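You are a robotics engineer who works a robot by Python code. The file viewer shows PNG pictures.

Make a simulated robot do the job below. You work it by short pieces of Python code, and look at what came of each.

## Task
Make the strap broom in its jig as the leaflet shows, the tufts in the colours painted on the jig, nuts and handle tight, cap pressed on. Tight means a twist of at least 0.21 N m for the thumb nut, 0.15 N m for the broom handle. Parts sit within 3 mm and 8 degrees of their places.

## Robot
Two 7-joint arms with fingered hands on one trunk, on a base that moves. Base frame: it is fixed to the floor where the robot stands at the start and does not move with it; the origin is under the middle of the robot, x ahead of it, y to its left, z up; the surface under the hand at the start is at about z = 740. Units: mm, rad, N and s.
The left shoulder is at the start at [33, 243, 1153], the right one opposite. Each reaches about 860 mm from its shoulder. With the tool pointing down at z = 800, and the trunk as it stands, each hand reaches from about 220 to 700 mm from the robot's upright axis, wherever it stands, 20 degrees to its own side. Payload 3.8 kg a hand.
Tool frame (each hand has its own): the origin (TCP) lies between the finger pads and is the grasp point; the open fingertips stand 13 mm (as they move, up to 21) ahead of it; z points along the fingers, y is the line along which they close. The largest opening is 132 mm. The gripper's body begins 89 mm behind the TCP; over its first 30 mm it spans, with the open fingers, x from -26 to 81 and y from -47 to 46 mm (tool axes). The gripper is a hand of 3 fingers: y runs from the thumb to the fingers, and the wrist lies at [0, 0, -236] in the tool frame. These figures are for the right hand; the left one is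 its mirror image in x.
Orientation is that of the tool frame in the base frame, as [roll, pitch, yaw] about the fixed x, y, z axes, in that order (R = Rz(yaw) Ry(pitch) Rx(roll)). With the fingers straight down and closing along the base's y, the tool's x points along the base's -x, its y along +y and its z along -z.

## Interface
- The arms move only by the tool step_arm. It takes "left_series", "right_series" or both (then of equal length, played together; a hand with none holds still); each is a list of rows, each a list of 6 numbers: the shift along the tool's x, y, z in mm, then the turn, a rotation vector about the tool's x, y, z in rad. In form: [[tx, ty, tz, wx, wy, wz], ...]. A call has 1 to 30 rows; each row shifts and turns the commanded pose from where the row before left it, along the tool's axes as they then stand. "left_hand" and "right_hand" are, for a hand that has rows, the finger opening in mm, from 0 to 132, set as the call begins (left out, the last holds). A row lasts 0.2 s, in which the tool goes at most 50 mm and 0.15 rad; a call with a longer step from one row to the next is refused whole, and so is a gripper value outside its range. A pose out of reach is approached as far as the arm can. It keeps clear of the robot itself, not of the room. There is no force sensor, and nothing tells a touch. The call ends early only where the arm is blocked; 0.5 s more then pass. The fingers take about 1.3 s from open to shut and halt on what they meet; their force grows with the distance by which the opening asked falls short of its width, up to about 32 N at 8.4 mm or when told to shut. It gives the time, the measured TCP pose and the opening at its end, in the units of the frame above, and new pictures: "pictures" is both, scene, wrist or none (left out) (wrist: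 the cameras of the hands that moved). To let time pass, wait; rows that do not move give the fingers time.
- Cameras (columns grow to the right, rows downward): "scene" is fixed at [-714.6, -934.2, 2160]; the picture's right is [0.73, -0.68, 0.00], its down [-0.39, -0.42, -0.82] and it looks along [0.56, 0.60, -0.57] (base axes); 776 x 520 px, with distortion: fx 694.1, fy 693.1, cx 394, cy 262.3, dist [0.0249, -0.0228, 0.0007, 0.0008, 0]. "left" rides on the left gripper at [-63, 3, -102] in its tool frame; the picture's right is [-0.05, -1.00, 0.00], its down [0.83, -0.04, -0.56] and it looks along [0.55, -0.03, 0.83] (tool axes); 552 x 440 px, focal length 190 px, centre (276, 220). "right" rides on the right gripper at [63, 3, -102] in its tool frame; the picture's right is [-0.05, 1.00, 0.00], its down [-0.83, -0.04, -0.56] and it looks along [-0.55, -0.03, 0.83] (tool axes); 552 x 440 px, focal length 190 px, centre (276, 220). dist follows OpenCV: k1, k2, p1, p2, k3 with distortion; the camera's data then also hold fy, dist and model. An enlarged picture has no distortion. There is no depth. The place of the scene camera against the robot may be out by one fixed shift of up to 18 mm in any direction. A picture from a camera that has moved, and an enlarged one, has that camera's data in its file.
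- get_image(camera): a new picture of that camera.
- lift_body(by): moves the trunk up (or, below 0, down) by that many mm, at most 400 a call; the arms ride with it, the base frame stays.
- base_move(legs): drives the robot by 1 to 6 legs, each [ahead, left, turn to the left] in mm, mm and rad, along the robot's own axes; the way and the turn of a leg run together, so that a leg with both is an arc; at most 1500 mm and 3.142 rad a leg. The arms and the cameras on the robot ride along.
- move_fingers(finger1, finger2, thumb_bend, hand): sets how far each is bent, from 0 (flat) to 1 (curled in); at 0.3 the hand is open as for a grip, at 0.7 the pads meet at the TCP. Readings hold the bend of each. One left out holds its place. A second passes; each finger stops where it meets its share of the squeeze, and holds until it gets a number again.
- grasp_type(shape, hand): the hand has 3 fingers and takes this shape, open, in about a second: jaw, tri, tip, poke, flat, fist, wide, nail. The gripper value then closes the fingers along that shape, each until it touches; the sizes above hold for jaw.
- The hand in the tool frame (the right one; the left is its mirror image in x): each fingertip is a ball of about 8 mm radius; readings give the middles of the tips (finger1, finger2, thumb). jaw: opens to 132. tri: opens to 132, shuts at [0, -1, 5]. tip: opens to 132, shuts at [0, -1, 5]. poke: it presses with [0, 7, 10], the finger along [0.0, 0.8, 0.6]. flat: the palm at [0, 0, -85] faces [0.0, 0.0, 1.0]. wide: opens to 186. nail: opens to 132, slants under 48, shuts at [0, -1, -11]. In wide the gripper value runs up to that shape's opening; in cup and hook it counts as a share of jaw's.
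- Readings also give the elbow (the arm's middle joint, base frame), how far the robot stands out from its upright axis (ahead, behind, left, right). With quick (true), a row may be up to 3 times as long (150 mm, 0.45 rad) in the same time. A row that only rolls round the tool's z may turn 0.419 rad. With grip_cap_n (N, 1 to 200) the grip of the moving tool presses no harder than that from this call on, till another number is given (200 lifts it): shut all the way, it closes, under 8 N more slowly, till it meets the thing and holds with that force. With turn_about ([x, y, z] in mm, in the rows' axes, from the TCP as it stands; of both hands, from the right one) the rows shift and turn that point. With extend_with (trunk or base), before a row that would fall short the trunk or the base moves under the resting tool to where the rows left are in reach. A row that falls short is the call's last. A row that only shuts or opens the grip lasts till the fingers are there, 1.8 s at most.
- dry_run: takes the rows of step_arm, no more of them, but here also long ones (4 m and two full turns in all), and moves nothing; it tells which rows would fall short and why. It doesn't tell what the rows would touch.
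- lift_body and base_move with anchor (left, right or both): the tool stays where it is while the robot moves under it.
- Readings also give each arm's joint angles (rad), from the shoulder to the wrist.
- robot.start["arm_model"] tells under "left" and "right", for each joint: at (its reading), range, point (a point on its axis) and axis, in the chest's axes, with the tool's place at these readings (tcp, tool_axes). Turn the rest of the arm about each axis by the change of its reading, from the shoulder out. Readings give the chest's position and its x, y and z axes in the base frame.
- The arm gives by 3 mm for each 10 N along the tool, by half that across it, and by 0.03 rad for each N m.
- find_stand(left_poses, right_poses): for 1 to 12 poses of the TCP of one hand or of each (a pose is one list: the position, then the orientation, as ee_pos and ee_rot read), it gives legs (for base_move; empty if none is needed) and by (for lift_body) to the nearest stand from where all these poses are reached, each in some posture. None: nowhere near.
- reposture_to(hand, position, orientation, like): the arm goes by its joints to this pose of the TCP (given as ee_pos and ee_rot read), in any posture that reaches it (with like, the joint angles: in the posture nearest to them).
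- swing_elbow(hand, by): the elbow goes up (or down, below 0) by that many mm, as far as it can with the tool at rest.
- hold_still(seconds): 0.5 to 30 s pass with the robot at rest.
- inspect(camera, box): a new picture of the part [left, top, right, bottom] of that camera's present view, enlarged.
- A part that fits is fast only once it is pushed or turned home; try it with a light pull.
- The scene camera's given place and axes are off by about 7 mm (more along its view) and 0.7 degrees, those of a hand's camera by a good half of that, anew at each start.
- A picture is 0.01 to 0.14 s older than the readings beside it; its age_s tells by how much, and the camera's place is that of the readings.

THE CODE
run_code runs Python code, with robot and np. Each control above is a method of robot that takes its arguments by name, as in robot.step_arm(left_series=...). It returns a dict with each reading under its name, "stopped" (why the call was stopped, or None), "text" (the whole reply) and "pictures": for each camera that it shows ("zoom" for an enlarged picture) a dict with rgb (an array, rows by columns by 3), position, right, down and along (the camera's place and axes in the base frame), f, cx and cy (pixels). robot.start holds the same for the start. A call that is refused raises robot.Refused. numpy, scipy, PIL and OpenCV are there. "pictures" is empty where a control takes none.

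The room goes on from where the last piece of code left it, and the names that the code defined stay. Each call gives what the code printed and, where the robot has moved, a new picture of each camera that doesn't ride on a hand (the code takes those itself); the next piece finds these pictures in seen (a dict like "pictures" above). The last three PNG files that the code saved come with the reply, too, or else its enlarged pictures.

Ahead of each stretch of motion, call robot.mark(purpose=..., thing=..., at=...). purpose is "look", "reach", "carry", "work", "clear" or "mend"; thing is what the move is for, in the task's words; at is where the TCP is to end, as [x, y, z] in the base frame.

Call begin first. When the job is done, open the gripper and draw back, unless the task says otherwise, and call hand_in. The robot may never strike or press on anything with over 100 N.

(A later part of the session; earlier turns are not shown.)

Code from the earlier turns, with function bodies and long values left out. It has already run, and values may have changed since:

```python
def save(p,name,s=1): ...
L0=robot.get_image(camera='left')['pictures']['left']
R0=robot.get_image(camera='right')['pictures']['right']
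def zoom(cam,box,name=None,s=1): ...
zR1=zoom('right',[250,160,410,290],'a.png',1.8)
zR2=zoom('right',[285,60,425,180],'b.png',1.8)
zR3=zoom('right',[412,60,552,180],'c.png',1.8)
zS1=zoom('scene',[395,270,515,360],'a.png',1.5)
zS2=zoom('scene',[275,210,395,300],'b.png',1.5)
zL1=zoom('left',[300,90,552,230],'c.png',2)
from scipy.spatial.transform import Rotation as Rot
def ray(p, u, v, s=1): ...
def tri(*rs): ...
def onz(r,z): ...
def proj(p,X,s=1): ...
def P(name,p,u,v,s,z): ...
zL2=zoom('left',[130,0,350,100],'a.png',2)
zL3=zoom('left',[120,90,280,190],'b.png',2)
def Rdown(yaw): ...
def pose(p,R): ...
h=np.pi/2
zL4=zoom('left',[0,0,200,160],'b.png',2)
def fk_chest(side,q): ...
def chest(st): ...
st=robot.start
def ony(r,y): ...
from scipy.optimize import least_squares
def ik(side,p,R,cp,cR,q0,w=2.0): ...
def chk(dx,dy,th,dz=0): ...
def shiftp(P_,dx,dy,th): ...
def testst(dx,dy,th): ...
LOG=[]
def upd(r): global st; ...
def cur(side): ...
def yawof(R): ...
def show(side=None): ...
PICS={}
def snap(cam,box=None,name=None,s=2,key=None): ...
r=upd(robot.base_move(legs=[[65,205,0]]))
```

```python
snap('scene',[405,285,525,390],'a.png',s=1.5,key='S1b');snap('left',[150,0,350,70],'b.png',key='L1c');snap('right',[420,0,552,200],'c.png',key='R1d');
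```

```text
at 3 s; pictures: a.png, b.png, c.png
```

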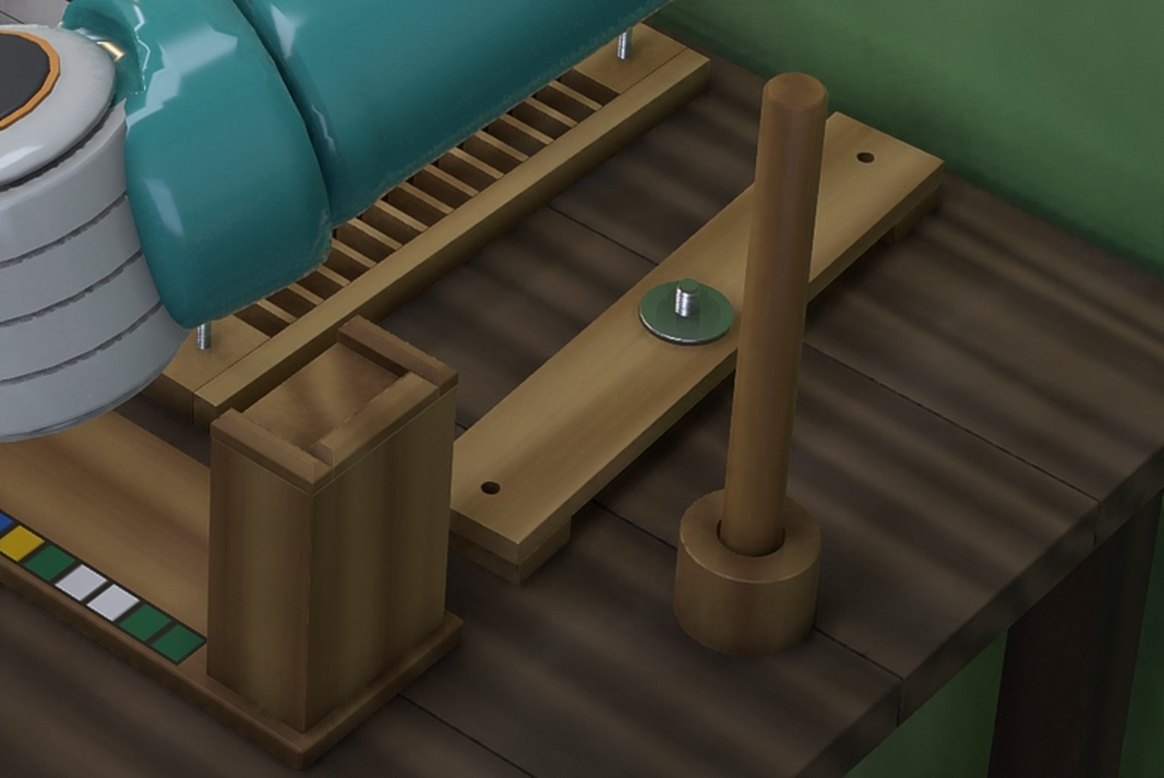

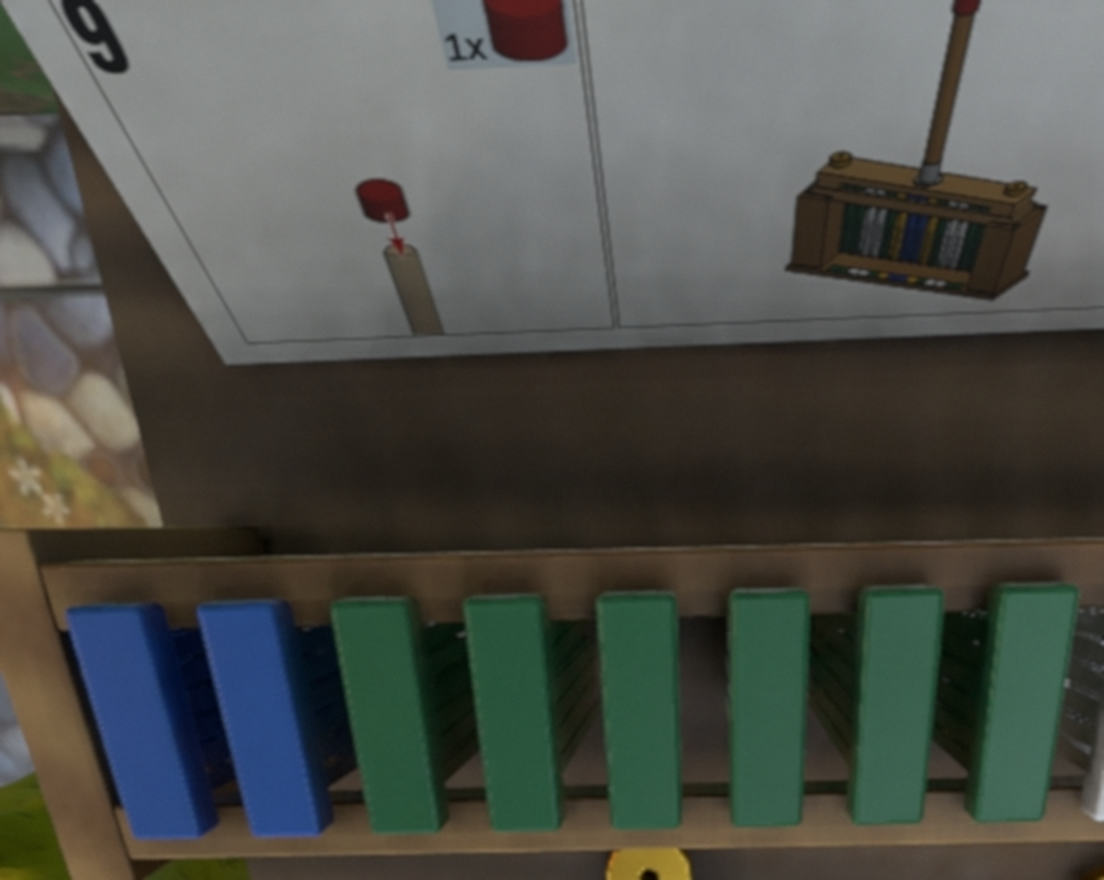

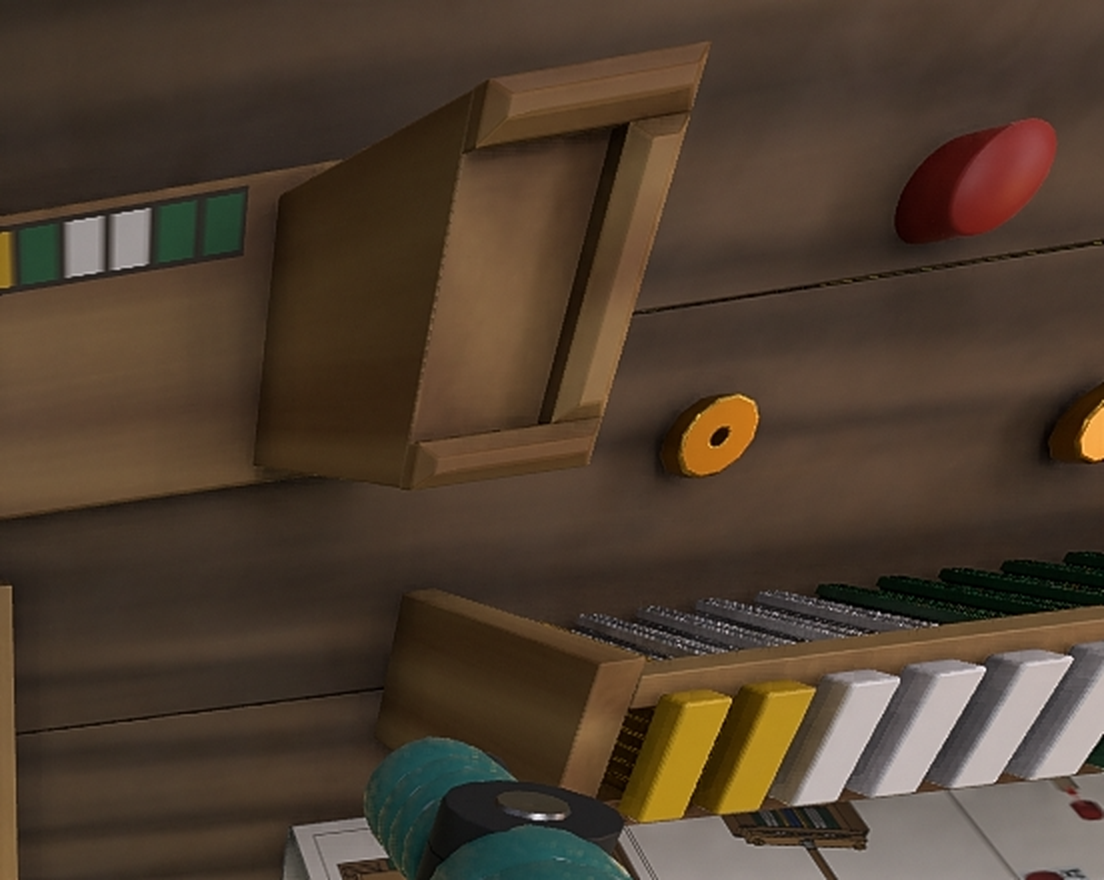

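```python
zS1['cam']='scene';zS1['s']=1.5;PICS['zS1']=zS1;zS2['cam']='scene';zS2['s']=1.5;PICS['zS2']=zS2
OBS={}
def ob(name,**kw):
    for k,uv in kw.items(): OBS[(name,k)]=uv
ob('cNR',zR2=(597,680),zL1=(705,203),R1c=(603,97),L1b=(1085,408),zS1=(240,603))
ob('cNL',zR2=(785,659),zL1=(540,201),R1c=(779,77),L1b=(941,407))
ob('cFR',zR1=(631,660),R1c=(675,798),zS1=(817,198),S1b=(710,60))
ob('cFL',zR1=(751,653),R1c=(794,789))
ob('sNR',zR1=(755,141),R1c=(653,234),zL1=(742,35))
ob('sNL',R1c=(747,226),zL1=(645,34),L1b=(1063,279))
ob('sFR',zR1=(671,590),R1c=(695,724));ob('sFL',zR1=(738,587),R1c=(765,718))
ob('studFt',zR1=(726,678),R1c=(738,809),zS1=(721,121));ob('studNt',R1c=(702,191),zL1=(747,115),zS1=(229,452))
ob('holeN',zR1=(404,148),R1c=(283,239),S1b=(490,487));ob('holeF',zR1=(439,662),R1c=(475,798),S1b=(865,157))
ob('bFR',zR1=(387,694),R1c=(432,833),S1b=(943,160));ob('bFL',zR1=(497,683),R1c=(536,821),S1b=(835,112))
ob('bNR',zR1=(324,110),R1c=(190,198),S1b=(519,543));ob('bNL',R1c=(342,167),zL1=(995,164))
ob('bstud',zR1=(431,467),R1c=(389,585),S1b=(688,286))
ob('stripRN',zR2=(338,282),R1a=(794,177),zL1=(748,507),L1b=(1059,650),S1b=(178,663))
ob('stripRF',R1a=(824,297),zL1=(769,466),L1b=(1086,617))
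ob('stripLN',zR3=(437,150),R1b=(131,309));ob('stripLF',zR3=(408,236),R1b=(121,426))
ob('RtNb',zR2=(297,305),R1a=(747,213),zL1=(781,497),S1b=(207,680));ob('RtFb',R1a=(861,675),zL1=(902,291))
ob('LtNb',zR3=(478,161),R1b=(183,327));ob('LtFb',zR3=(354,501),R1b=(140,773))
ob('LrimFi',zR3=(810,613),R1b=(400,816),zL1=(397,373),L1b=(941,620))
ob('RrimNo',zR2=(184,377),R1a=(124,175),S1b=(311,483));ob('RrimFo',zR2=(193,783),R1a=(400,824),S1b=(458,375))
ob('LrimNo',R1b=(901,69),zL1=(165,652),L1b=(661,826))
ob('nut2',zL3=(861,318),R1b=(916,728),L1b=(223,464));ob('nut1',zL3=(191,262),L1a=(704,628))
ob('htop',zR1=(123,762),S1b=(796,92))
ob('rackRNo',zL2=(997,410),L1b=(777,415),R1d=(598,661))
ob('y1NR',zL2=(897,329),L1b=(762,378),R1d=(684,697))
CAL={'left':np.zeros(6),'right':np.zeros(6),'scene':np.zeros(6)};NOISE={}
def stopid(p): return (p['cam'],)+tuple(np.round(p['position'],1))
def camR(p): 
    M=np.array([p['right'],p['down'],p['along']],float).T
    U,_,Vt=np.linalg.svd(M);return U@Vt
def cpose(p,cal=None,noise=None):
    cal=CAL[p['cam']] if cal is None else cal
    if noise is None: noise=NOISE.get(stopid(p),np.zeros(6))
    if 'Rn' not in p: p['Rn']=camR(p)
    R=p['Rn'];o=np.array(p['position'],float)+R@cal[:3];R=R@Rot.from_rotvec(cal[3:]).as_matrix()
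    if p['cam']!='scene':
        dR=Rot.from_rotvec(noise[3:]).as_matrix();o=p['tp']+noise[:3]+dR@(o-p['tp']);R=dR@R
    return o,R
def cproj(p,X,oR=None):
    o,R=oR or cpose(p);d=(np.array(X,float)-o)@R;s=p['s']
    return np.stack([(p['cx']+p['f']*d[...,0]/d[...,2]+PO)*s-0.5,(p['cy']+p['f']*d[...,1]/d[...,2]+PO)*s-0.5],-1)
PO=0.5
def cray(p,u,v):
    if isinstance(p,str): p=PICS[p]
    o,R=cpose(p);s=p['s'];d=R@np.array([((u+.5)/s-PO-p['cx'])/p['f'],((v+.5)/s-PO-p['cy'])/p['f'],1]);return o,d/np.linalg.norm(d)
PTS={}
def BA(verbose=True,extra=None,sp=0.5,sr=0.001):
    names=sorted({n for n,k in OBS if sum(1 for m,_ in OBS if m==n)>=2})
    obs=[(n,k,uv) for (n,k),uv in OBS.items() if n in names]
    stops=sorted({stopid(PICS[k]) for n,k,uv in obs if PICS[k]['cam']!='scene'})
    cams=['left','right','scene'];ns=len(stops)
    X0=[PTS[n] if n in PTS else tri(*[cray(k,*uv) for m,k,uv in obs if m==n])[0] for n in names]
    x0=np.r_[np.concatenate([CAL[c] for c in cams]),np.concatenate([NOISE.get(s,np.zeros(6)) for s in stops]),np.ravel(X0)]
    keys=sorted({k for n,k,uv in obs});G={k:([names.index(n) for n,kk,uv in obs if kk==k],np.array([uv for n,kk,uv in obs if kk==k],float)) for k in keys}
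    pri=np.r_[[2.5]*3,[.005]*3,[2.5]*3,[.005]*3,[12]*3,[.01]*3,([sp]*3+[sr]*3)*ns]
    def f(x,det=False):
        X=x[18+6*ns:].reshape(-1,3);out=[]
        for k in keys:
            p=PICS[k];ci=cams.index(p['cam']);nz=np.zeros(6) if ci==2 else x[18+6*stops.index(stopid(p)):][:6]
            out.append(((cproj(p,X[G[k][0]],cpose(p,x[6*ci:6*ci+6],nz))-G[k][1])/1.5).ravel())
        if det: return out
        out.append(x[:18+6*ns]/pri)
        if extra: out.append(np.array(extra(dict(zip(names,X)))))
        return np.concatenate(out)
    r=least_squares(f,x0,loss='soft_l1',f_scale=2,x_scale=np.r_[pri,np.ones(3*len(names))])
    x=r.x
    for i,c in enumerate(cams): CAL[c]=x[6*i:6*i+6]
    for i,s in enumerate(stops): NOISE[s]=x[18+6*i:24+6*i]
    for i,n in enumerate(names): PTS[n]=x[18+6*ns+3*i:][:3]
    sd=np.sqrt(np.diag(np.linalg.inv(r.jac.T@r.jac)))
    print('cost',r.cost,'nobs',len(obs))
    for i,c in enumerate(cams): print(c,CAL[c][:3],np.round(CAL[c][3:],4).tolist(),'sd',sd[6*i:6*i+3],np.round(sd[6*i+3:6*i+6],4).tolist())
    for k,e in zip(keys,f(x,True)):
        for i,ee in zip(G[k][0],e.reshape(-1,2)*1.5):
            if np.linalg.norm(ee)>4: print('  bad',names[i],k,ee)
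    if verbose:
        for s in stops: print(s[0],np.array(s[1:]),NOISE[s][:3],np.round(NOISE[s][3:],4).tolist())
        for i,n in enumerate(names): print(n,PTS[n],sd[18+6*ns+3*i:][:3])
BA()
```

```text
cost 37.31788285707016 nobs 99
left [ 1.   2.5 -1.4] [0.0027, 0.0006, -0.0016] sd [2.  2.2 2. ] [0.0036, 0.0026, 0.0024]
right [ 1.  -0.7  2.8] [0.0018, -0.0033, 0.0004] sd [1.9 1.9 2.2] [0.0034, 0.0023, 0.0023]
scene [ 1.1 -3.9  3.9] [0.0034, 0.0035, 0.006] sd [6.1 5.8 6.6] [0.0029, 0.0029, 0.0037]
  bad y1NR L1b [-4.3  3. ]
  bad y1NR R1d [0.8 4.2]
  bad RtNb zL1 [-4.3  1.8]
left [ 444.2  499.6 1111.8] [ 0.3 -0.2  0.3] [0.0007, -0.0002, -0.0008]
left [ 508.4  701.9 1112.7] [-0.3  0.2 -0.2] [-0.0006, 0.0, 0.0009]
right [ 309.     5.5 1165.8] [-0.3  0.  -0.1] [-0.0002, 0.0006, 0.0006]
right [ 372.4  208.6 1165.4] [0.4 0.  0. ] [0.0001, -0.0005, -0.0007]
LrimFi [401.  361.1 878.9] [2.2 2.  2.2]
LrimNo [312.6 403.8 880.7] [2.2 2.  2.2]
LtFb [400.3 361.2 750.4] [2.4 2.3 2.7]
LtNb [315.6 355.2 750.1] [2.4 2.2 2.7]
RrimFo [423.4  51.1 878.9] [2.3 2.1 2.3]
RrimNo [337.5  45.6 880.6] [2.2 2.1 2.3]
RtFb [419.2  99.9 751.4] [2.4 2.2 2.7]
RtNb [334.1  94.4 750.7] [2.4 2.1 2.5]
bFL [775.9 145.7 764.3] [3.1 2.3 3.1]
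bFR [784.   91.6 762.7] [3.  2.3 3.1]
bNL [460.4 108.7 763. ] [2.4 2.2 2.7]
bNR [467.8  53.3 762.9] [2.5 2.2 2.6]
bstud [622.7  99.9 778.7] [2.6 2.2 2.7]
cFL [769.2 274.6 756.8] [3.6 2.4 3.5]
cFR [773.3 215.5 755.6] [3.1 2.3 3.1]
cNL [441.  259.2 756. ] [2.4 2.1 2.4]
cNR [443.8 199.8 757.2] [2.4 2.1 2.4]
holeF [761.  116.4 762.7] [3.  2.3 3. ]
holeN [483.5  83.  763.8] [2.5 2.1 2.6]
htop [526.9 -16.2 996.3] [2.6 2.1 2.5]
nut1 [404.4 712.  751.4] [2.5 2.3 2.8]
nut2 [401.  549.8 753.6] [2.4 2.2 2.4]
rackRNo [457.2 444.  869.6] [2.2 2.  2.2]
sFL [724.7 259.7 754.2] [3.3 2.4 3.4]
sFR [723.4 226.2 756.9] [3.3 2.3 3.4]
sNL [489.7 248.8 757.3] [2.4 2.1 2.5]
sNR [491.2 215.  756.3] [2.4 2.1 2.5]
stripLF [331.8 344.4 750.6] [2.4 2.2 2.7]
stripLN [312.1 343.3 749.8] [2.4 2.2 2.7]
stripRF [348.4 107.2 750.6] [2.4 2.2 2.6]
stripRN [329.2 105.8 751.9] [2.4 2.1 2.5]
studFt [746.1 243.6 791.8] [3.1 2.3 3. ]
studNt [467.3 230.9 793.9] [2.3 2.1 2.4]
y1NR [468.  467.9 882.2] [2.2 2.  2.2]
at 3 s; pictures: none, as the robot has not moved
```

```python
CMD={s:cur(s) for s in ['left','right']}
def lerp_pose(a,b,t):
    return a[0]+(b[0]-a[0])*t, a[1]@Rot.from_rotvec(Rot.from_matrix(a[1].T@b[1]).as_rotvec()*t).as_matrix()
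def plan(start,keys,v=42,w=0.13,blend=30,acc=0.34,vend=None,n=None):
    """smooth path through keys [(p,R)], corners rounded; returns list of poses"""
    K=[start]+[(np.array(p,float),R) for p,R in keys]
    L=lambda a,b:max(np.linalg.norm(b[0]-a[0]),Rot.from_matrix(a[1].T@b[1]).magnitude()*v/w,1e-6)
    dense=[K[0]]
    bl=blend if np.ndim(blend) else [blend]*len(K)
    for i in range(1,len(K)):
        if i<len(K)-1:
            la,lb=L(K[i-1],K[i]),L(K[i],K[i+1]);b=bl[i-1]
            A=lerp_pose(K[i],K[i-1],min(b/la,.5));B=lerp_pose(K[i],K[i+1],min(b/lb,.5))
            s0=dense[-1];dense+=[lerp_pose(s0,A,t) for t in np.linspace(0,1,21)[1:]]
            dense+=[lerp_pose(lerp_pose(A,K[i],t),lerp_pose(K[i],B,t),t) for t in np.linspace(0,1,13)[1:]]
        else:
            s0=dense[-1];dense+=[lerp_pose(s0,K[i],t) for t in np.linspace(0,1,21)[1:]]
    S=np.r_[0,np.cumsum([L(a,b) for a,b in zip(dense,dense[1:])])];T=S[-1]
    ve=v*acc if vend is None else vend
    m=1
    while True:
        prof=np.array([min(v,v*acc*(i+1),ve+v*acc*(m-1-i)) for i in range(m)])
        if (prof.sum()>=T and (n is None or m>=n)): break
        m+=1
    ss=np.cumsum(prof)/prof.sum()*T;out=[]
    for s in ss:
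        j=min(max(np.searchsorted(S,s)-1,0),len(S)-2);out.append(lerp_pose(dense[j],dense[j+1],min(1,(s-S[j])/(S[j+1]-S[j]))))
    return out
def torows(start,poses):
    rows=[];a=start
    for b in poses:
        rows.append([float(x) for x in np.r_[a[1].T@(b[0]-a[0]),Rot.from_matrix(a[1].T@b[1]).as_rotvec()]]);a=b
    return rows
def play(paths,hands=None,**kw):
    hands=hands or {};n=max(len(p) for p in paths.values())
    paths={s:list(p)+[p[-1]]*(n-len(p)) for s,p in paths.items()}
    for i in range(0,n,30):
        a={}
        for s,p in paths.items():
            a[s+'_series']=torows(CMD[s],p[i:i+30])
            if i==0 and hands.get(s) is not None: a[s+'_hand']=float(hands[s])
        r=upd(robot.step_arm(**a,**kw))
        bad=bool(r['stopped'])
        for s,p in paths.items():
            CMD[s]=p[min(i+29,n-1)]
            e=np.linalg.norm(cur(s)[0]-CMD[s][0]);er=Rot.from_matrix(cur(s)[1].T@CMD[s][1]).magnitude()
            if bad or e>6 or er>.05: print('!! off',s,cur(s)[0]-CMD[s][0],round(er,3));print(r['text'][:600] if not bad else r['text']);bad=True
        if bad: raise RuntimeError('move fell short')
    return r
def go(side,keys,hand=None,kw=None,**pk):
    return play({side:plan(CMD[side],keys,**pk)},{side:hand},**(kw or {}))
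def dry(side,keys,start=None,**pk):
    ps=plan(CMD[side],keys,**pk);rows=torows(CMD[side],ps)
    if len(rows)>30: ps=[ps[int(round(i))] for i in np.linspace(0,len(ps)-1,30)];rows=torows(CMD[side],ps)
    r=robot.dry_run(**{side+'_series':rows});print(len(rows),'rows:',r['text']);return r
def err(side):
    p,R=cur(side);print(side,'meas',p,'err',p-CMD[side][0],np.round(Rot.from_matrix(R@CMD[side][1].T).as_rotvec(),4).tolist(),'open',st[side+'_opening'],'t',st['t'])
dry('right',[([607,237,870],Rdown(.047)),([607,237,760],Rdown(.047)),([607,237,930],Rdown(.047)),([368,227,930],Rdown(h+.07)),([368,227,890],Rdown(h+.07))]);
```

```text
27 rows: every row is in reach
right fingertips at the last pose, as now bent (base frame): [[296.0, 210.0, 885.0], [295.0, 234.0, 885.0], [444.0, 233.0, 886.0]]
at 3 s; pictures: scene
```

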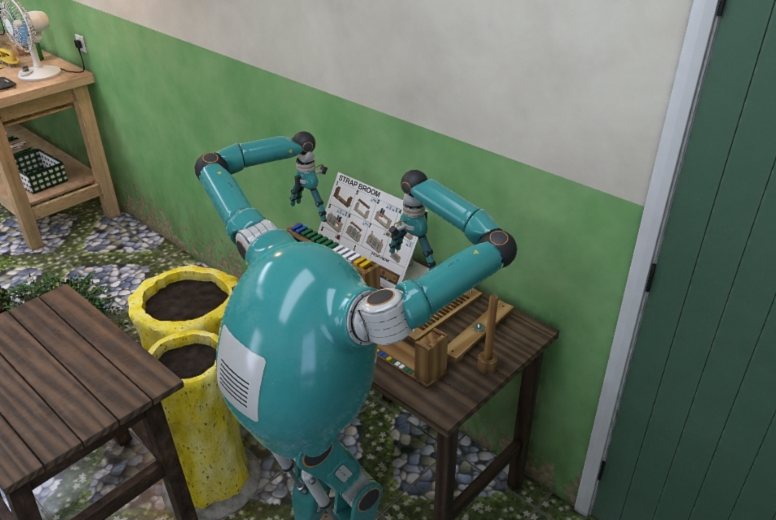

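```python
robot.mark(purpose='reach',thing='slotted bar of the broom',at=[607,237,765])
go('right',[([607,237,930],Rdown(.047)),([607,237,850],Rdown(.047))],hand=84,blend=60)
err('right');show('right');print(st['right_elbow'],st['chest position'])
snap('right',None,'r.png',key='R2');snap('right',[190,0,380,150],'a.png',key='R2a');snap('right',[205,200,345,312],'b.png',key='R2b');
```

```text
right meas [607.3 236.  850.8] err [ 0.3 -1.   0.8] [-0.0008, 0.004, 0.0006] open 82.7 t 4.8
right [607.3 236.  850.8] yaw 0.0476 z-axis [-0.004, -0.0008, -1.0] open 82.7 tips [[12.6, 49.7, 5.9], [-12.7, 49.5, 6.1], [-0.7, -50.5, 4.0]] q [1.67, 0.34, -1.31, 1.05, 1.46, -1.47, -0.57] t 4.8
[434.5, -2.0, 1120.7] [71.2, 203.9, 1158.3]
at 5 s; pictures: scene, r.png, a.png, b.png
```

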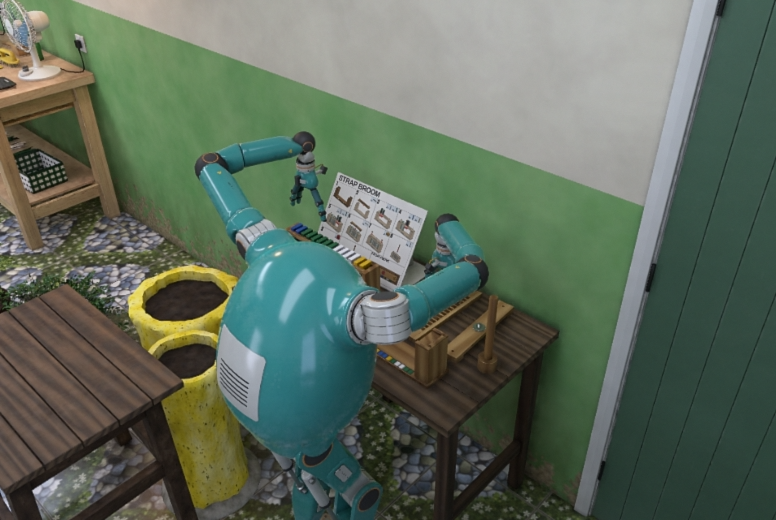

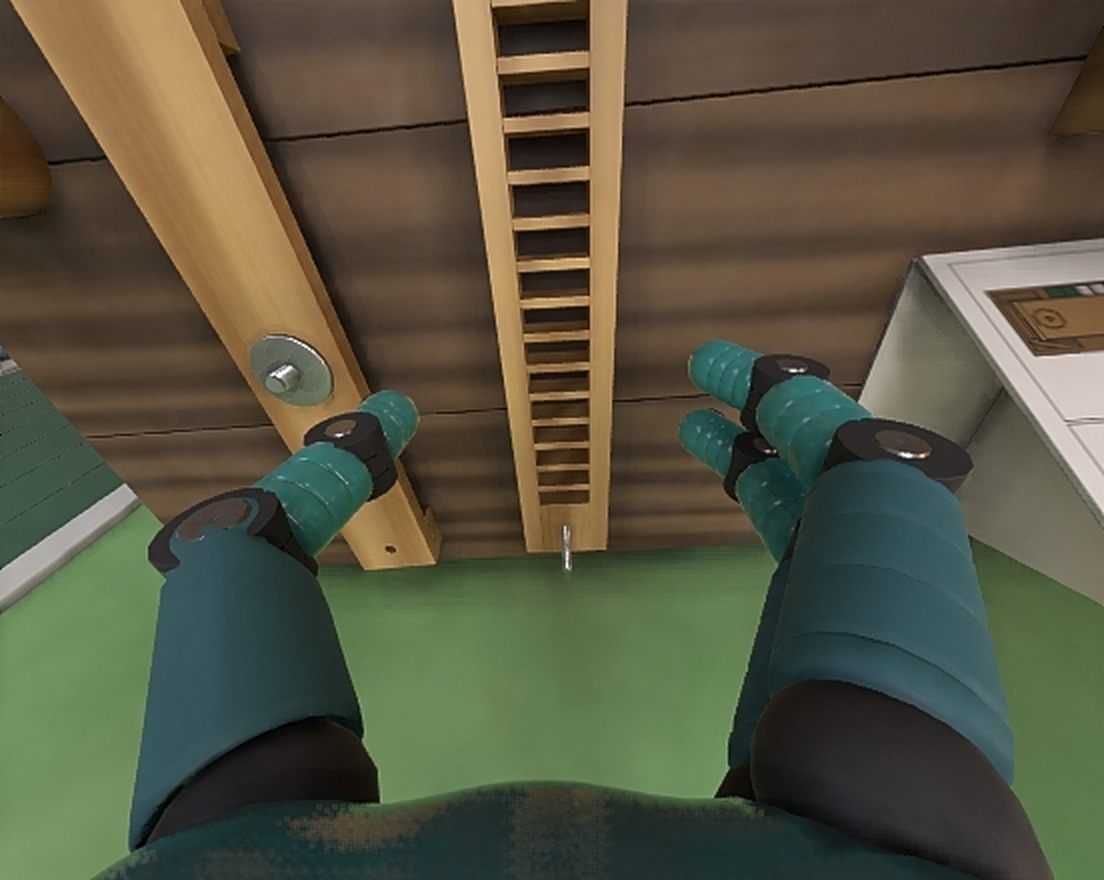

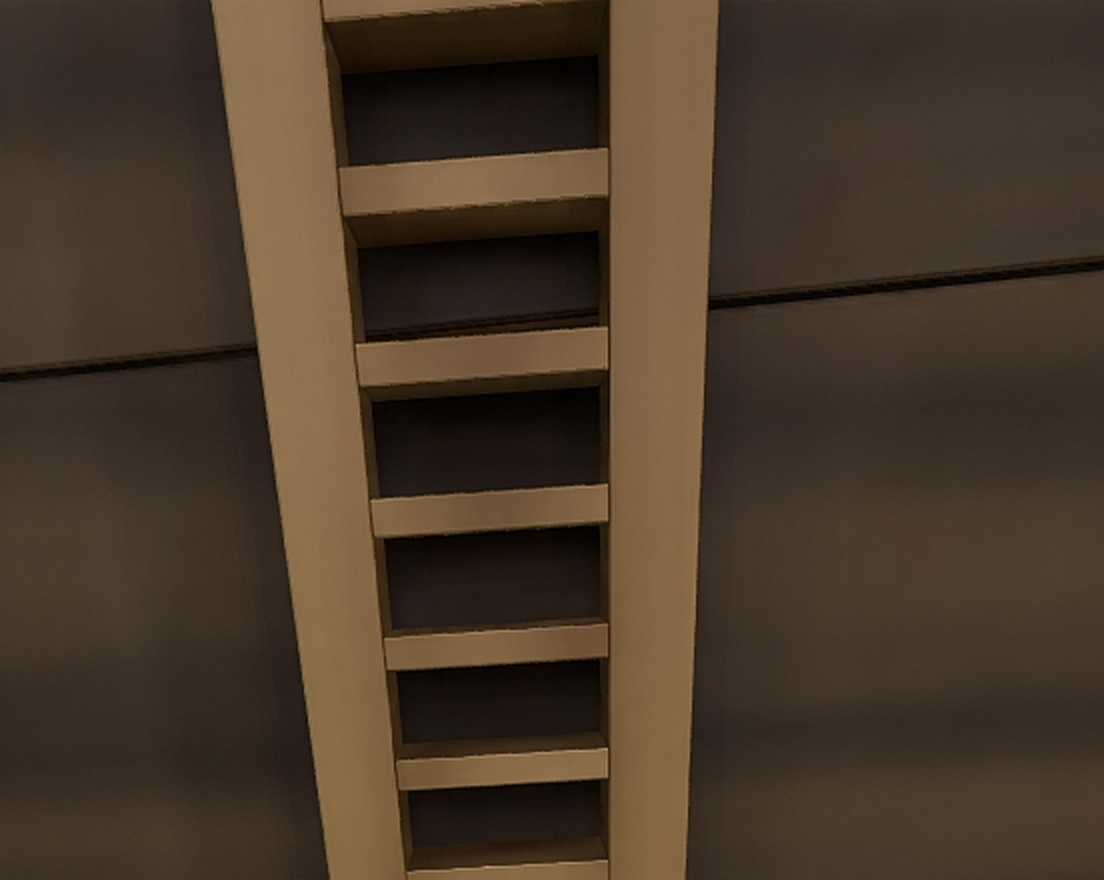

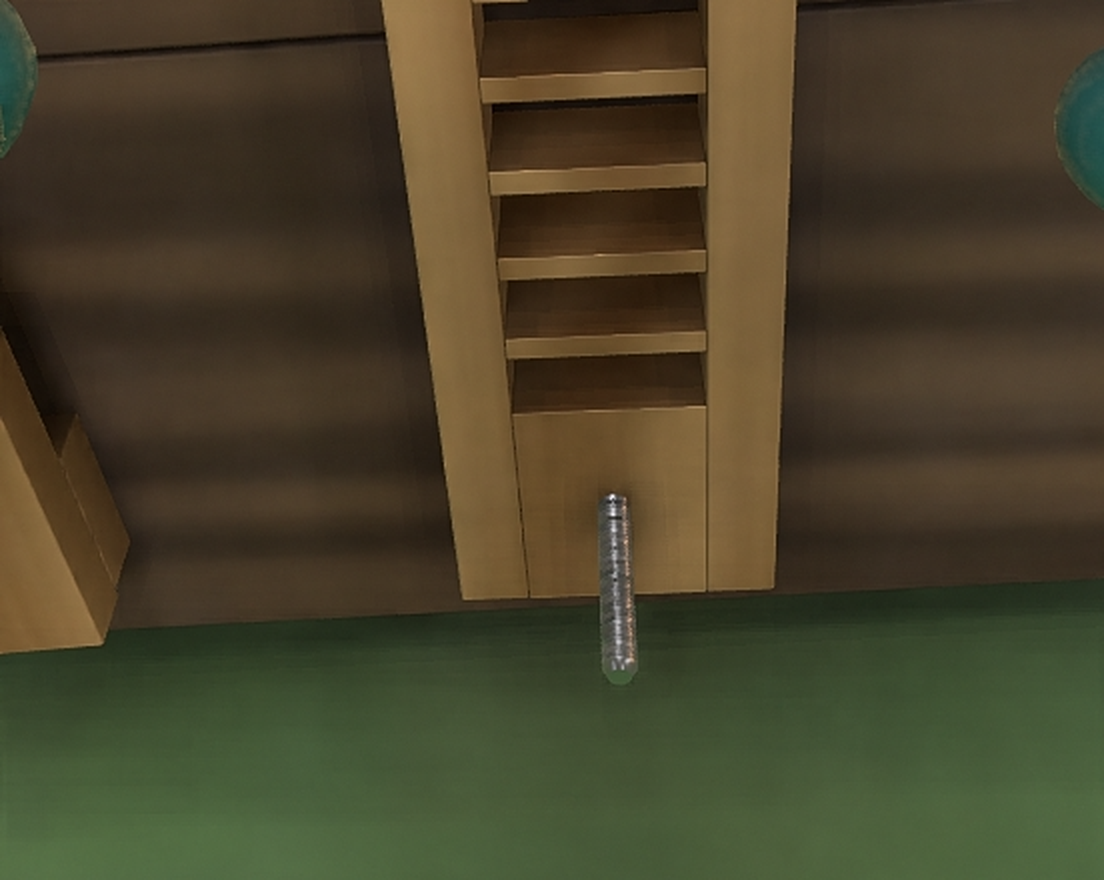

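```python
ob('cFR',R2b=(463,600));ob('cFL',R2b=(774,589));ob('sFR',R2b=(513,413));ob('sFL',R2b=(706,406));ob('studFt',R2b=(620,674))
ob('holeF',R2=(391,549));ob('bFR',R2=(364,570));ob('bstud',R2=(274,384))
ob('w1R',R2a=(326,23),R1c=(656,281),zR1=(746,185));ob('w2R',R2a=(343,215),R1c=(660,325));ob('w2L',R2a=(609,195),R1c=(750,317))
ob('w4R',R2a=(374,537),R1c=(667,407));ob('w4L',R2a=(608,522),R1c=(753,399))
ob('leafR',R2=(920,257),R1=(734,375),L1=(941,108))
def extra(X):
    o=[]
    top=[n for n in X if n in('cNR','cNL','cFR','cFL','sNR','sNL','sFR','sFL','w1R','w2R','w2L','w4R','w4L')]
    zm=np.mean([X[n][2] for n in top]);o+=[(X[n][2]-zm)/.15 for n in top]
    for grp in (['holeN','holeF','bFR','bFL','bNR','bNL'],['stripRN','stripRF','stripLN','stripLF','RtNb','RtFb','LtNb','LtFb'],['LrimFi','RrimNo','RrimFo','LrimNo'],['nut1','nut2'],['studFt','studNt']):
        zm=np.mean([X[n][2] for n in grp]);o+=[(X[n][2]-zm)/.15 for n in grp]
    return o
BA(extra=extra)
def below(r,X):
    o,d=r;t=((X[:2]-o[:2])@d[:2])/(d[:2]@d[:2]);Y=o+d*t;return Y[2],np.linalg.norm(Y[:2]-X[:2])
print(below(cray('R2a',343,72),PTS['w1R']),below(cray('R2a',360,248),PTS['w2R']))
print(below(cray('S1b',708,88),PTS['cFR']),below(cray('S1b',518,583),PTS['bNR']),below(cray('S1b',519,564),PTS['bNR']),below(cray('zL1',517,196),PTS['cNL']))
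cp,cR=chest(st)
def joints_world(side,q):
    p,R,pts,_=fk_chest(side,q);return cp+pts@cR.T
q,e,er=ik('right',[607,237,756],Rdown(.047),cp,cR,st['right_joint angles']);print(np.round(q,2).tolist(),e,joints_world('right',q))
```

```text
cost 260.5477234488152 nobs 121
left [ 4.4  7.2 -1.9] [0.0075, 0.0017, -0.0039] sd [2.5 3.2 2. ] [0.0029, 0.002, 0.0022]
right [ 2.2 -1.1  4. ] [-0.0029, 0.0004, -0.0027] sd [2.3 2.  2.9] [0.0021, 0.0018, 0.0023]
scene [ 7.3  3.2 32.3] [0.0081, -0.0001, 0.0028] sd [ 5.9  4.5 10. ] [0.0021, 0.0028, 0.0027]
  bad leafR L1 [ -0.8 -11.5]
  bad y1NR L1b [-4.3  3.5]
  bad leafR R1 [-5.6  5.3]
  bad sFL R1c [-2.6  4.6]
  bad bstud R1c [10.4  3. ]
  bad w2R R1c [ 0.9 -5.6]
  bad w2L R1c [-4.3 -6. ]
  bad w4R R1c [ 0.4 -9.4]
  bad w4L R1c [-4.3 -9. ]
  bad y1NR R1d [0.7 6.4]
  bad holeF R2 [-8.5  0.6]
  bad bFR R2 [-7.8  1. ]
  bad bstud R2 [-2.9 -8.2]
  bad leafR R2 [ 0.5 -7. ]
  bad bstud S1b [3.5 3.3]
  bad RtNb S1b [-0.1 -6.5]
  bad cFL zR1 [-4.5 -1.2]
  bad w1R zR1 [ 3.1 -3.9]
left [ 444.2  499.6 1111.8] [0.6 0.1 0.1] [0.002, -0.0004, -0.0007]
left [ 508.4  701.9 1112.7] [-0.8 -0.3  0. ] [-0.0018, 0.0001, 0.0008]
right [ 309.     5.5 1165.8] [-0.1  2.5  0.3] [0.0011, 0.0004, 0.0003]
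right [ 372.4  208.6 1165.4] [-1.3 -0.3  0.8] [-0.0006, -0.0002, -0.0005]
right [543.8 235.7 952.6] [ 7.5 -0.6 -6.6] [-0.0005, -0.0004, 0.0003]
LrimFi [399.8 359.6 884.2] [2.6 2.3 2.7]
LrimNo [312.5 401.5 884.4] [2.6 2.4 2.7]
LtFb [399.6 359.6 758.4] [2.7 2.4 3.1]
LtNb [316.7 352.9 758.4] [2.7 2.4 3.1]
RrimFo [423.2  55.3 884.2] [2.7 2.6 2.7]
RrimNo [338.9  49.3 884.3] [2.6 2.6 2.7]
RtFb [419.5 103.1 758.4] [2.8 2.6 3.1]
RtNb [335.9  97.7 758.4] [2.7 2.6 3.1]
bFL [772.3 150.7 770.2] [3.7 2.6 3. ]
bFR [779.1  97.3 770.1] [3.7 2.7 3. ]
bNL [459.8 111.9 770.1] [2.8 2.6 3. ]
bNR [467.3  57.7 770.1] [2.8 2.6 3. ]
bstud [625.1 106.6 779.7] [3.2 2.6 3.1]
cFL [763.3 274.9 764.8] [3.6 2.5 3. ]
cFR [766.6 218.8 764.7] [3.6 2.5 3. ]
cNL [440.1 260.  764.6] [2.7 2.4 3. ]
cNR [443.2 201.5 764.7] [2.7 2.4 3. ]
holeF [756.4 121.6 770.1] [3.6 2.6 3. ]
holeN [482.9  87.  770.1] [2.8 2.6 3. ]
htop [525.5 -10.9 998.8] [3.1 2.8 2.8]
leafR [578.  411.7 741.6] [3.7 2.8 3.2]
nut1 [402.9 707.2 758.4] [2.9 2.7 2.9]
nut2 [399.7 546.7 758.4] [2.8 2.5 2.9]
rackRNo [455.2 441.7 874.6] [2.7 2.4 2.7]
sFL [719.1 260.3 764.7] [3.4 2.4 3. ]
sFR [720.5 229.1 764.7] [3.4 2.5 3. ]
sNL [488.4 249.6 764.7] [2.8 2.4 3. ]
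sNR [489.6 216.7 764.7] [2.8 2.4 3. ]
stripLF [332.5 342.7 758.4] [2.7 2.4 3.1]
stripLN [313.4 341.1 758.4] [2.7 2.4 3.1]
stripRF [349.8 110.5 758.4] [2.7 2.5 3.1]
stripRN [331.  108.6 758.4] [2.7 2.5 3.1]
studFt [739.3 245.5 800.8] [3.5 2.4 3. ]
studNt [466.  232.  800.8] [2.7 2.4 2.9]
w1R [505.4 217.8 764.8] [2.9 2.4 3. ]
w2L [519.1 249.8 764.8] [2.9 2.4 3. ]
w2R [520.7 218.5 764.8] [2.9 2.4 3. ]
w4L [550.6 251.4 764.8] [2.9 2.4 3. ]
w4R [552.2 220.1 764.8] [2.9 2.4 3. ]
y1NR [465.9 465.3 887. ] [2.7 2.4 2.8]
(np.float64(749.5628687770461), np.float64(0.19127943118972585)) (np.float64(747.0319887866763), np.float64(0.15436964672497322))
(np.float64(748.4878324634205), np.float64(1.0137033888640796)) (np.float64(748.9889847748534), np.float64(0.9036015598576914)) (np.float64(759.0227003719504), np.float64(0.8123219719017705)) (np.float64(748.4944466797549), np.float64(1.2071877021132824))
[1.55, 0.23, -1.37, 0.87, 1.4, -1.32, -0.65] 0.010595426348257971 [[  90.6   30.  1153.3]
 [ 115.1  -33.1 1166.7]
 [ 207.5  -26.9 1138.8]
 [ 420.3   16.9 1071.2]
 [ 495.9   75.3 1042.6]
 [ 607.   237.   992.4]
 [ 607.   236.9  937.3]]
at 5 s; pictures: none, as the robot has not moved
```

```python
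for k in [k for k in OBS if k[0] in('w1R','w2R','w2L','w4R','w4L','leafR')]: del OBS[k]
ob('sNR',R2a=(326,23));ob('w1R',R2a=(343,215),R1c=(656,281),zR1=(746,185));ob('w1L',R2a=(609,195),R1c=(749,273))
ob('w3R',R2a=(374,537),R1c=(664,367));ob('w3L',R2a=(608,522),R1c=(752,359))
PTS.clear();NOISE.clear()
for c in CAL: CAL[c]=np.zeros(6)
GROUPS=[['cNR','cNL','cFR','cFL','sNR','sNL','sFR','sFL','w1R','w1L','w3R','w3L'],['holeN','holeF','bFR','bFL','bNR','bNL'],['stripRN','stripRF','stripLN','stripLF','RtNb','RtFb','LtNb','LtFb'],['LrimFi','RrimNo','RrimFo','LrimNo'],['nut1','nut2'],['studFt','studNt']]
def extra(X):
    o=[]
    for grp in GROUPS:
        g=[n for n in grp if n in X]
        zm=np.mean([X[n][2] for n in g]);o+=[(X[n][2]-zm)/.15 for n in g]
    return o
BA(extra=extra)
print(below(cray('R2a',343,72),PTS['sNR']),below(cray('R2a',360,248),PTS['w1R']))
print(below(cray('S1b',708,88),PTS['cFR']),below(cray('S1b',518,583),PTS['bNR']),below(cray('S1b',519,564),PTS['bNR']),below(cray('zL1',517,196),PTS['cNL']))
```

```text
cost 60.81899727276087 nobs 117
left [ 0.8  3.  -2.2] [0.0074, 0.0, -0.002] sd [1.9 2.3 2. ] [0.0027, 0.0018, 0.0019]
right [ 0.9 -1.   3.4] [-0.002, -0.0015, 0.0009] sd [1.9 2.  2.3] [0.0018, 0.0015, 0.0019]
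scene [-1.5  2.6  5.5] [0.007, 0.0049, 0.004] sd [5.2 4.2 5.5] [0.0019, 0.0023, 0.0025]
  bad LrimFi L1b [ 4.  -1.2]
  bad y1NR L1b [-4.4  2.6]
  bad y1NR R1d [0.9 4.9]
  bad RtNb S1b [-0.3 -5.4]
left [ 444.2  499.6 1111.8] [ 0.3 -0.2  0.3] [0.0011, -0.0003, -0.0009]
left [ 508.4  701.9 1112.7] [-0.4  0.2 -0.2] [-0.001, 0.0, 0.001]
right [ 309.     5.5 1165.8] [-0.1  0.2 -0.1] [0.0, 0.0005, 0.0003]
right [ 372.4  208.6 1165.4] [0.3 0.  0.4] [0.0, -0.0011, -0.0006]
right [543.8 235.7 952.6] [-0.1 -0.2 -0.4] [-0.0001, 0.0004, 0.0002]
LrimFi [402.1 361.3 879.7] [2.1 1.8 2.2]
LrimNo [313.4 404.3 879.9] [2.1 1.9 2.2]
LtFb [401.9 361.5 751.4] [2.2 1.9 2.3]
LtNb [317.4 355.1 751.4] [2.1 1.9 2.3]
RrimFo [424.5  51.9 879.7] [2.2 1.9 2.2]
RrimNo [338.8  46.1 879.8] [2.2 1.9 2.2]
RtFb [421.  100.4 751.4] [2.3 1.9 2.3]
RtNb [336.   95.3 751.3] [2.2 1.9 2.3]
bFL [779.2 147.1 764.1] [2.6 2.1 2.3]
bFR [785.6  92.4 764.1] [2.6 2.1 2.3]
bNL [461.9 109.7 764.1] [2.2 2.  2.3]
bNR [469.2  54.1 764.1] [2.3 2.  2.3]
bstud [623.6 100.5 780.3] [2.3 2.  2.3]
cFL [771.8 275.7 757.4] [2.5 2.  2.3]
cFR [774.7 216.1 757.4] [2.5 2.  2.3]
cNL [442.6 259.9 757.3] [2.2 1.9 2.3]
cNR [445.5 200.4 757.4] [2.2 1.9 2.3]
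holeF [762.7 117.4 764.1] [2.5 2.  2.3]
holeN [485.2  83.8 764.1] [2.3 1.9 2.3]
htop [527.4 -15.7 996.8] [2.6 2.  2.4]
nut1 [406.3 712.2 753.6] [2.2 2.  2.3]
nut2 [402.6 550.5 753.6] [2.2 1.9 2.3]
rackRNo [458.3 444.4 870.1] [2.1 1.9 2.2]
sFL [724.5 260.3 757.4] [2.4 1.9 2.3]
sFR [725.8 226.9 757.4] [2.4 2.  2.3]
sNL [491.5 249.  757.4] [2.2 1.9 2.3]
sNR [493.1 215.8 757.3] [2.2 1.9 2.3]
stripLF [333.5 344.6 751.4] [2.2 1.9 2.3]
stripLN [314.  343.1 751.3] [2.2 1.9 2.3]
stripRF [350.2 108.2 751.3] [2.2 1.9 2.3]
stripRN [331.  106.4 751.4] [2.2 1.9 2.3]
studFt [747.7 244.5 794.4] [2.5 2.  2.3]
studNt [468.8 231.4 794.4] [2.2 1.9 2.3]
w1L [508.3 250.1 757.4] [2.2 1.9 2.3]
w1R [509.9 216.3 757.4] [2.2 1.9 2.3]
w3L [542.2 251.6 757.4] [2.2 1.9 2.3]
w3R [543.8 218.  757.4] [2.2 1.9 2.3]
y1NR [469.2 468.3 882.7] [2.1 1.9 2.2]
(np.float64(740.6672204216301), np.float64(0.04715796408384003)) (np.float64(738.1920420165919), np.float64(0.20320703306358426))
(np.float64(741.3770960860354), np.float64(0.5141376174385724)) (np.float64(742.4747607689133), np.float64(1.0179509867245244)) (np.float64(752.6679756140898), np.float64(0.9050608465336512)) (np.float64(741.3957930849472), np.float64(1.1532625623071637))
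at 5 s; pictures: none, as the robot has not moved
```

```python
robot.mark(purpose='reach',thing='slotted bar of the broom',at=[608.6,238.3,756])
go('right',[([608.6,238.5,756],Rdown(.0478))],v=32,vend=5)
err('right');print(st['right_elbow'])
def grip(side,val,rows=1,**kw):
    return upd(robot.step_arm(**{side+'_series':[[0]*6]*rows,side+'_hand':float(val)},**kw))
grip('right',0);err('right');show('right')
snap('right',None,'r.png',key='R3');snap('right',[195,215,355,345],'b.png',key='R3b');snap('scene',[420,230,540,390],'a.png',s=1.5);
```

```text
right meas [610.4 239.4 757.1] err [1.8 0.9 1.1] [-0.0008, 0.004, -0.0002] open 82.7 t 6.3
[418.5, 25.7, 1068.2]
right meas [610.5 239.1 756.8] err [1.9 0.6 0.8] [0.0014, 0.0041, -0.0002] open 53.8 t 8.4
right [610.5 239.1 756.8] yaw 0.0476 z-axis [-0.0041, 0.0014, -1.0] open 53.8 tips [[11.4, 31.6, 5.1], [-12.4, 31.2, 4.8], [1.2, -39.9, 4.4]] q [1.55, 0.2, -1.35, 0.82, 1.38, -1.33, -0.68] t 8.4
at 8 s; pictures: scene, r.png, b.png, a.png
```

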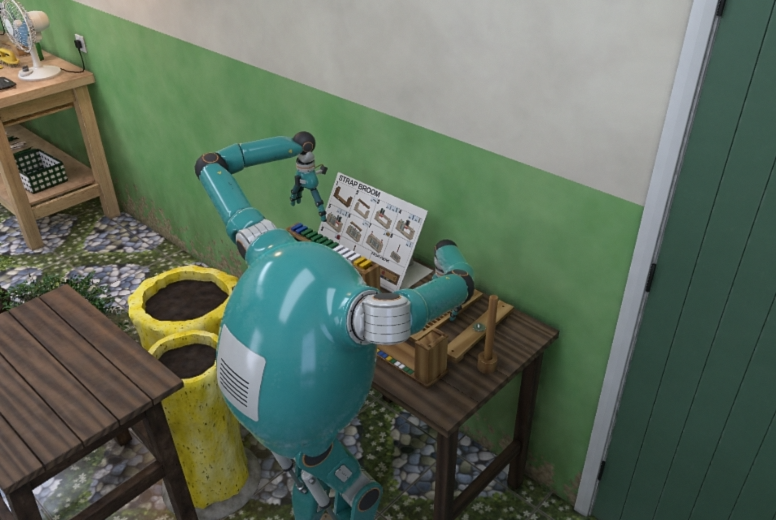

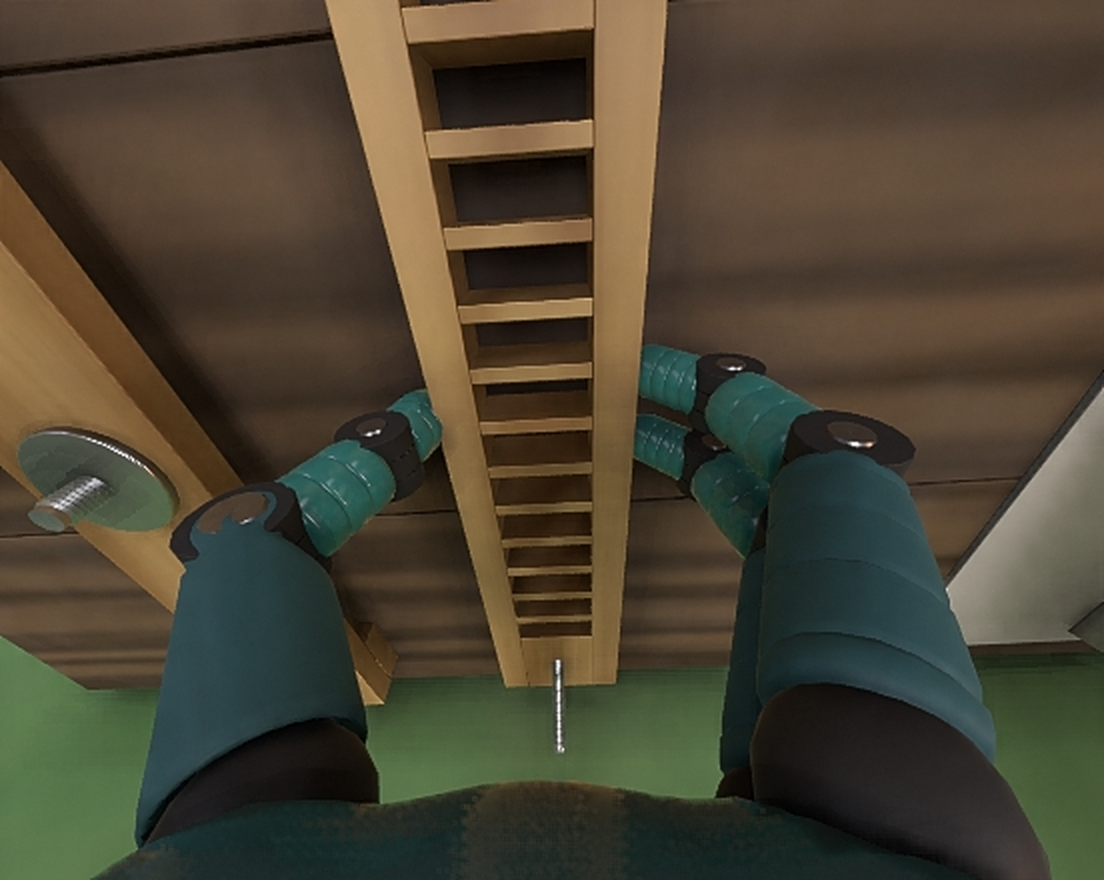

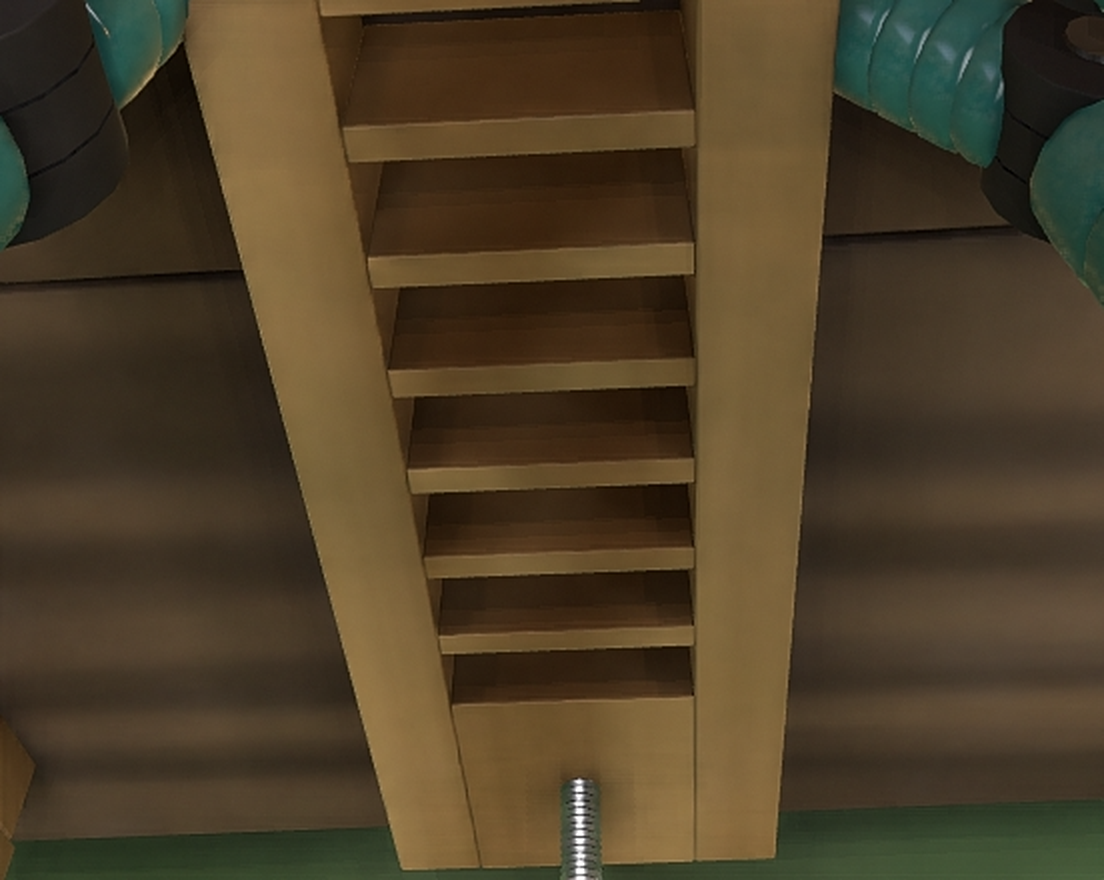

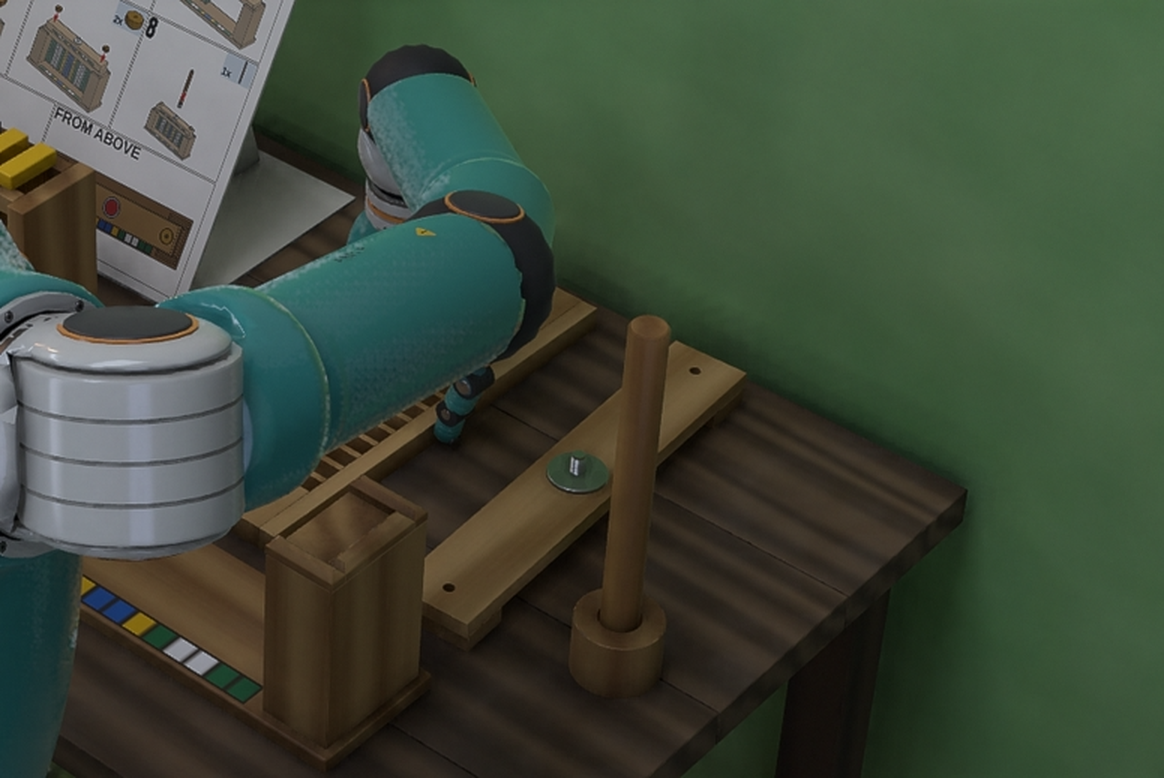

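```python
def totool(p,X): return (np.array(X)-p['tp'])@p['tR']
for n,uv in dict(cFR=(401,869),cFL=(776,858),sFR=(452,706),sFL=(693,696)).items():
    X=onz(cray('R3b',*uv),757.4);print(n,X,X-PTS[n],totool(PICS['R3b'],X))
JC=(PTS['RrimFo']+PTS['LrimNo'])/2;JC2=(PTS['LtFb']+PTS['LtNb']+PTS['RtFb']+PTS['RtNb'])/4
d=(PTS['LtFb']+PTS['LtNb']-PTS['RtFb']-PTS['RtNb']);JY=np.arctan2(-d[0],d[1]);print(JC,JC2,JY)
robot.mark(purpose='carry',thing='slotted bar of the broom',at=[365,228,890])
go('right',[([605,238.5,860],Rdown(.0478)),([560,236,925],Rdown(.35)),([365,229,925],Rdown(h+JY)),([365,229,910],Rdown(h+JY))],blend=[50,50,10])
err('right');show('right')
snap('right',None,'r.png',key='R4');snap('right',[195,215,355,345],'b.png',key='R4b');snap('scene',[385,300,475,390],'a.png',s=1.5,key='S4');
```

```text
cFR [773.5 213.9 757.4] [-1.1 -2.2  0. ] [-161.6  -32.9   -1.3]
cFL [770.2 273.6 757.4] [-1.5 -2.2  0. ] [-161.2   26.8   -1.2]
sFR [725.5 224.7 757.4] [-0.3 -2.3  0. ] [-114.2  -19.9   -1.1]
sFL [723.2 258.  757.4] [-1.2 -2.2  0. ] [-113.5   13.6   -1. ]
[368.9 228.1 879.8] [369.1 228.1 751.4] 0.07230058826944276
right meas [366.5 228.7 910.3] err [ 1.5 -0.3  0.3] [-0.0021, 0.0014, -0.0005] open 53.9 t 12.2
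right [366.5 228.7 910.3] yaw 1.6426 z-axis [-0.0014, -0.0021, -1.0] open 53.9 tips [[11.4, 31.6, 5.1], [-12.4, 31.2, 4.8], [1.2, -39.9, 4.4]] q [1.71, 0.53, -1.3, 2.09, 1.51, -1.56, -1.3] t 12.2
at 12 s; pictures: scene, r.png, b.png, a.png
```

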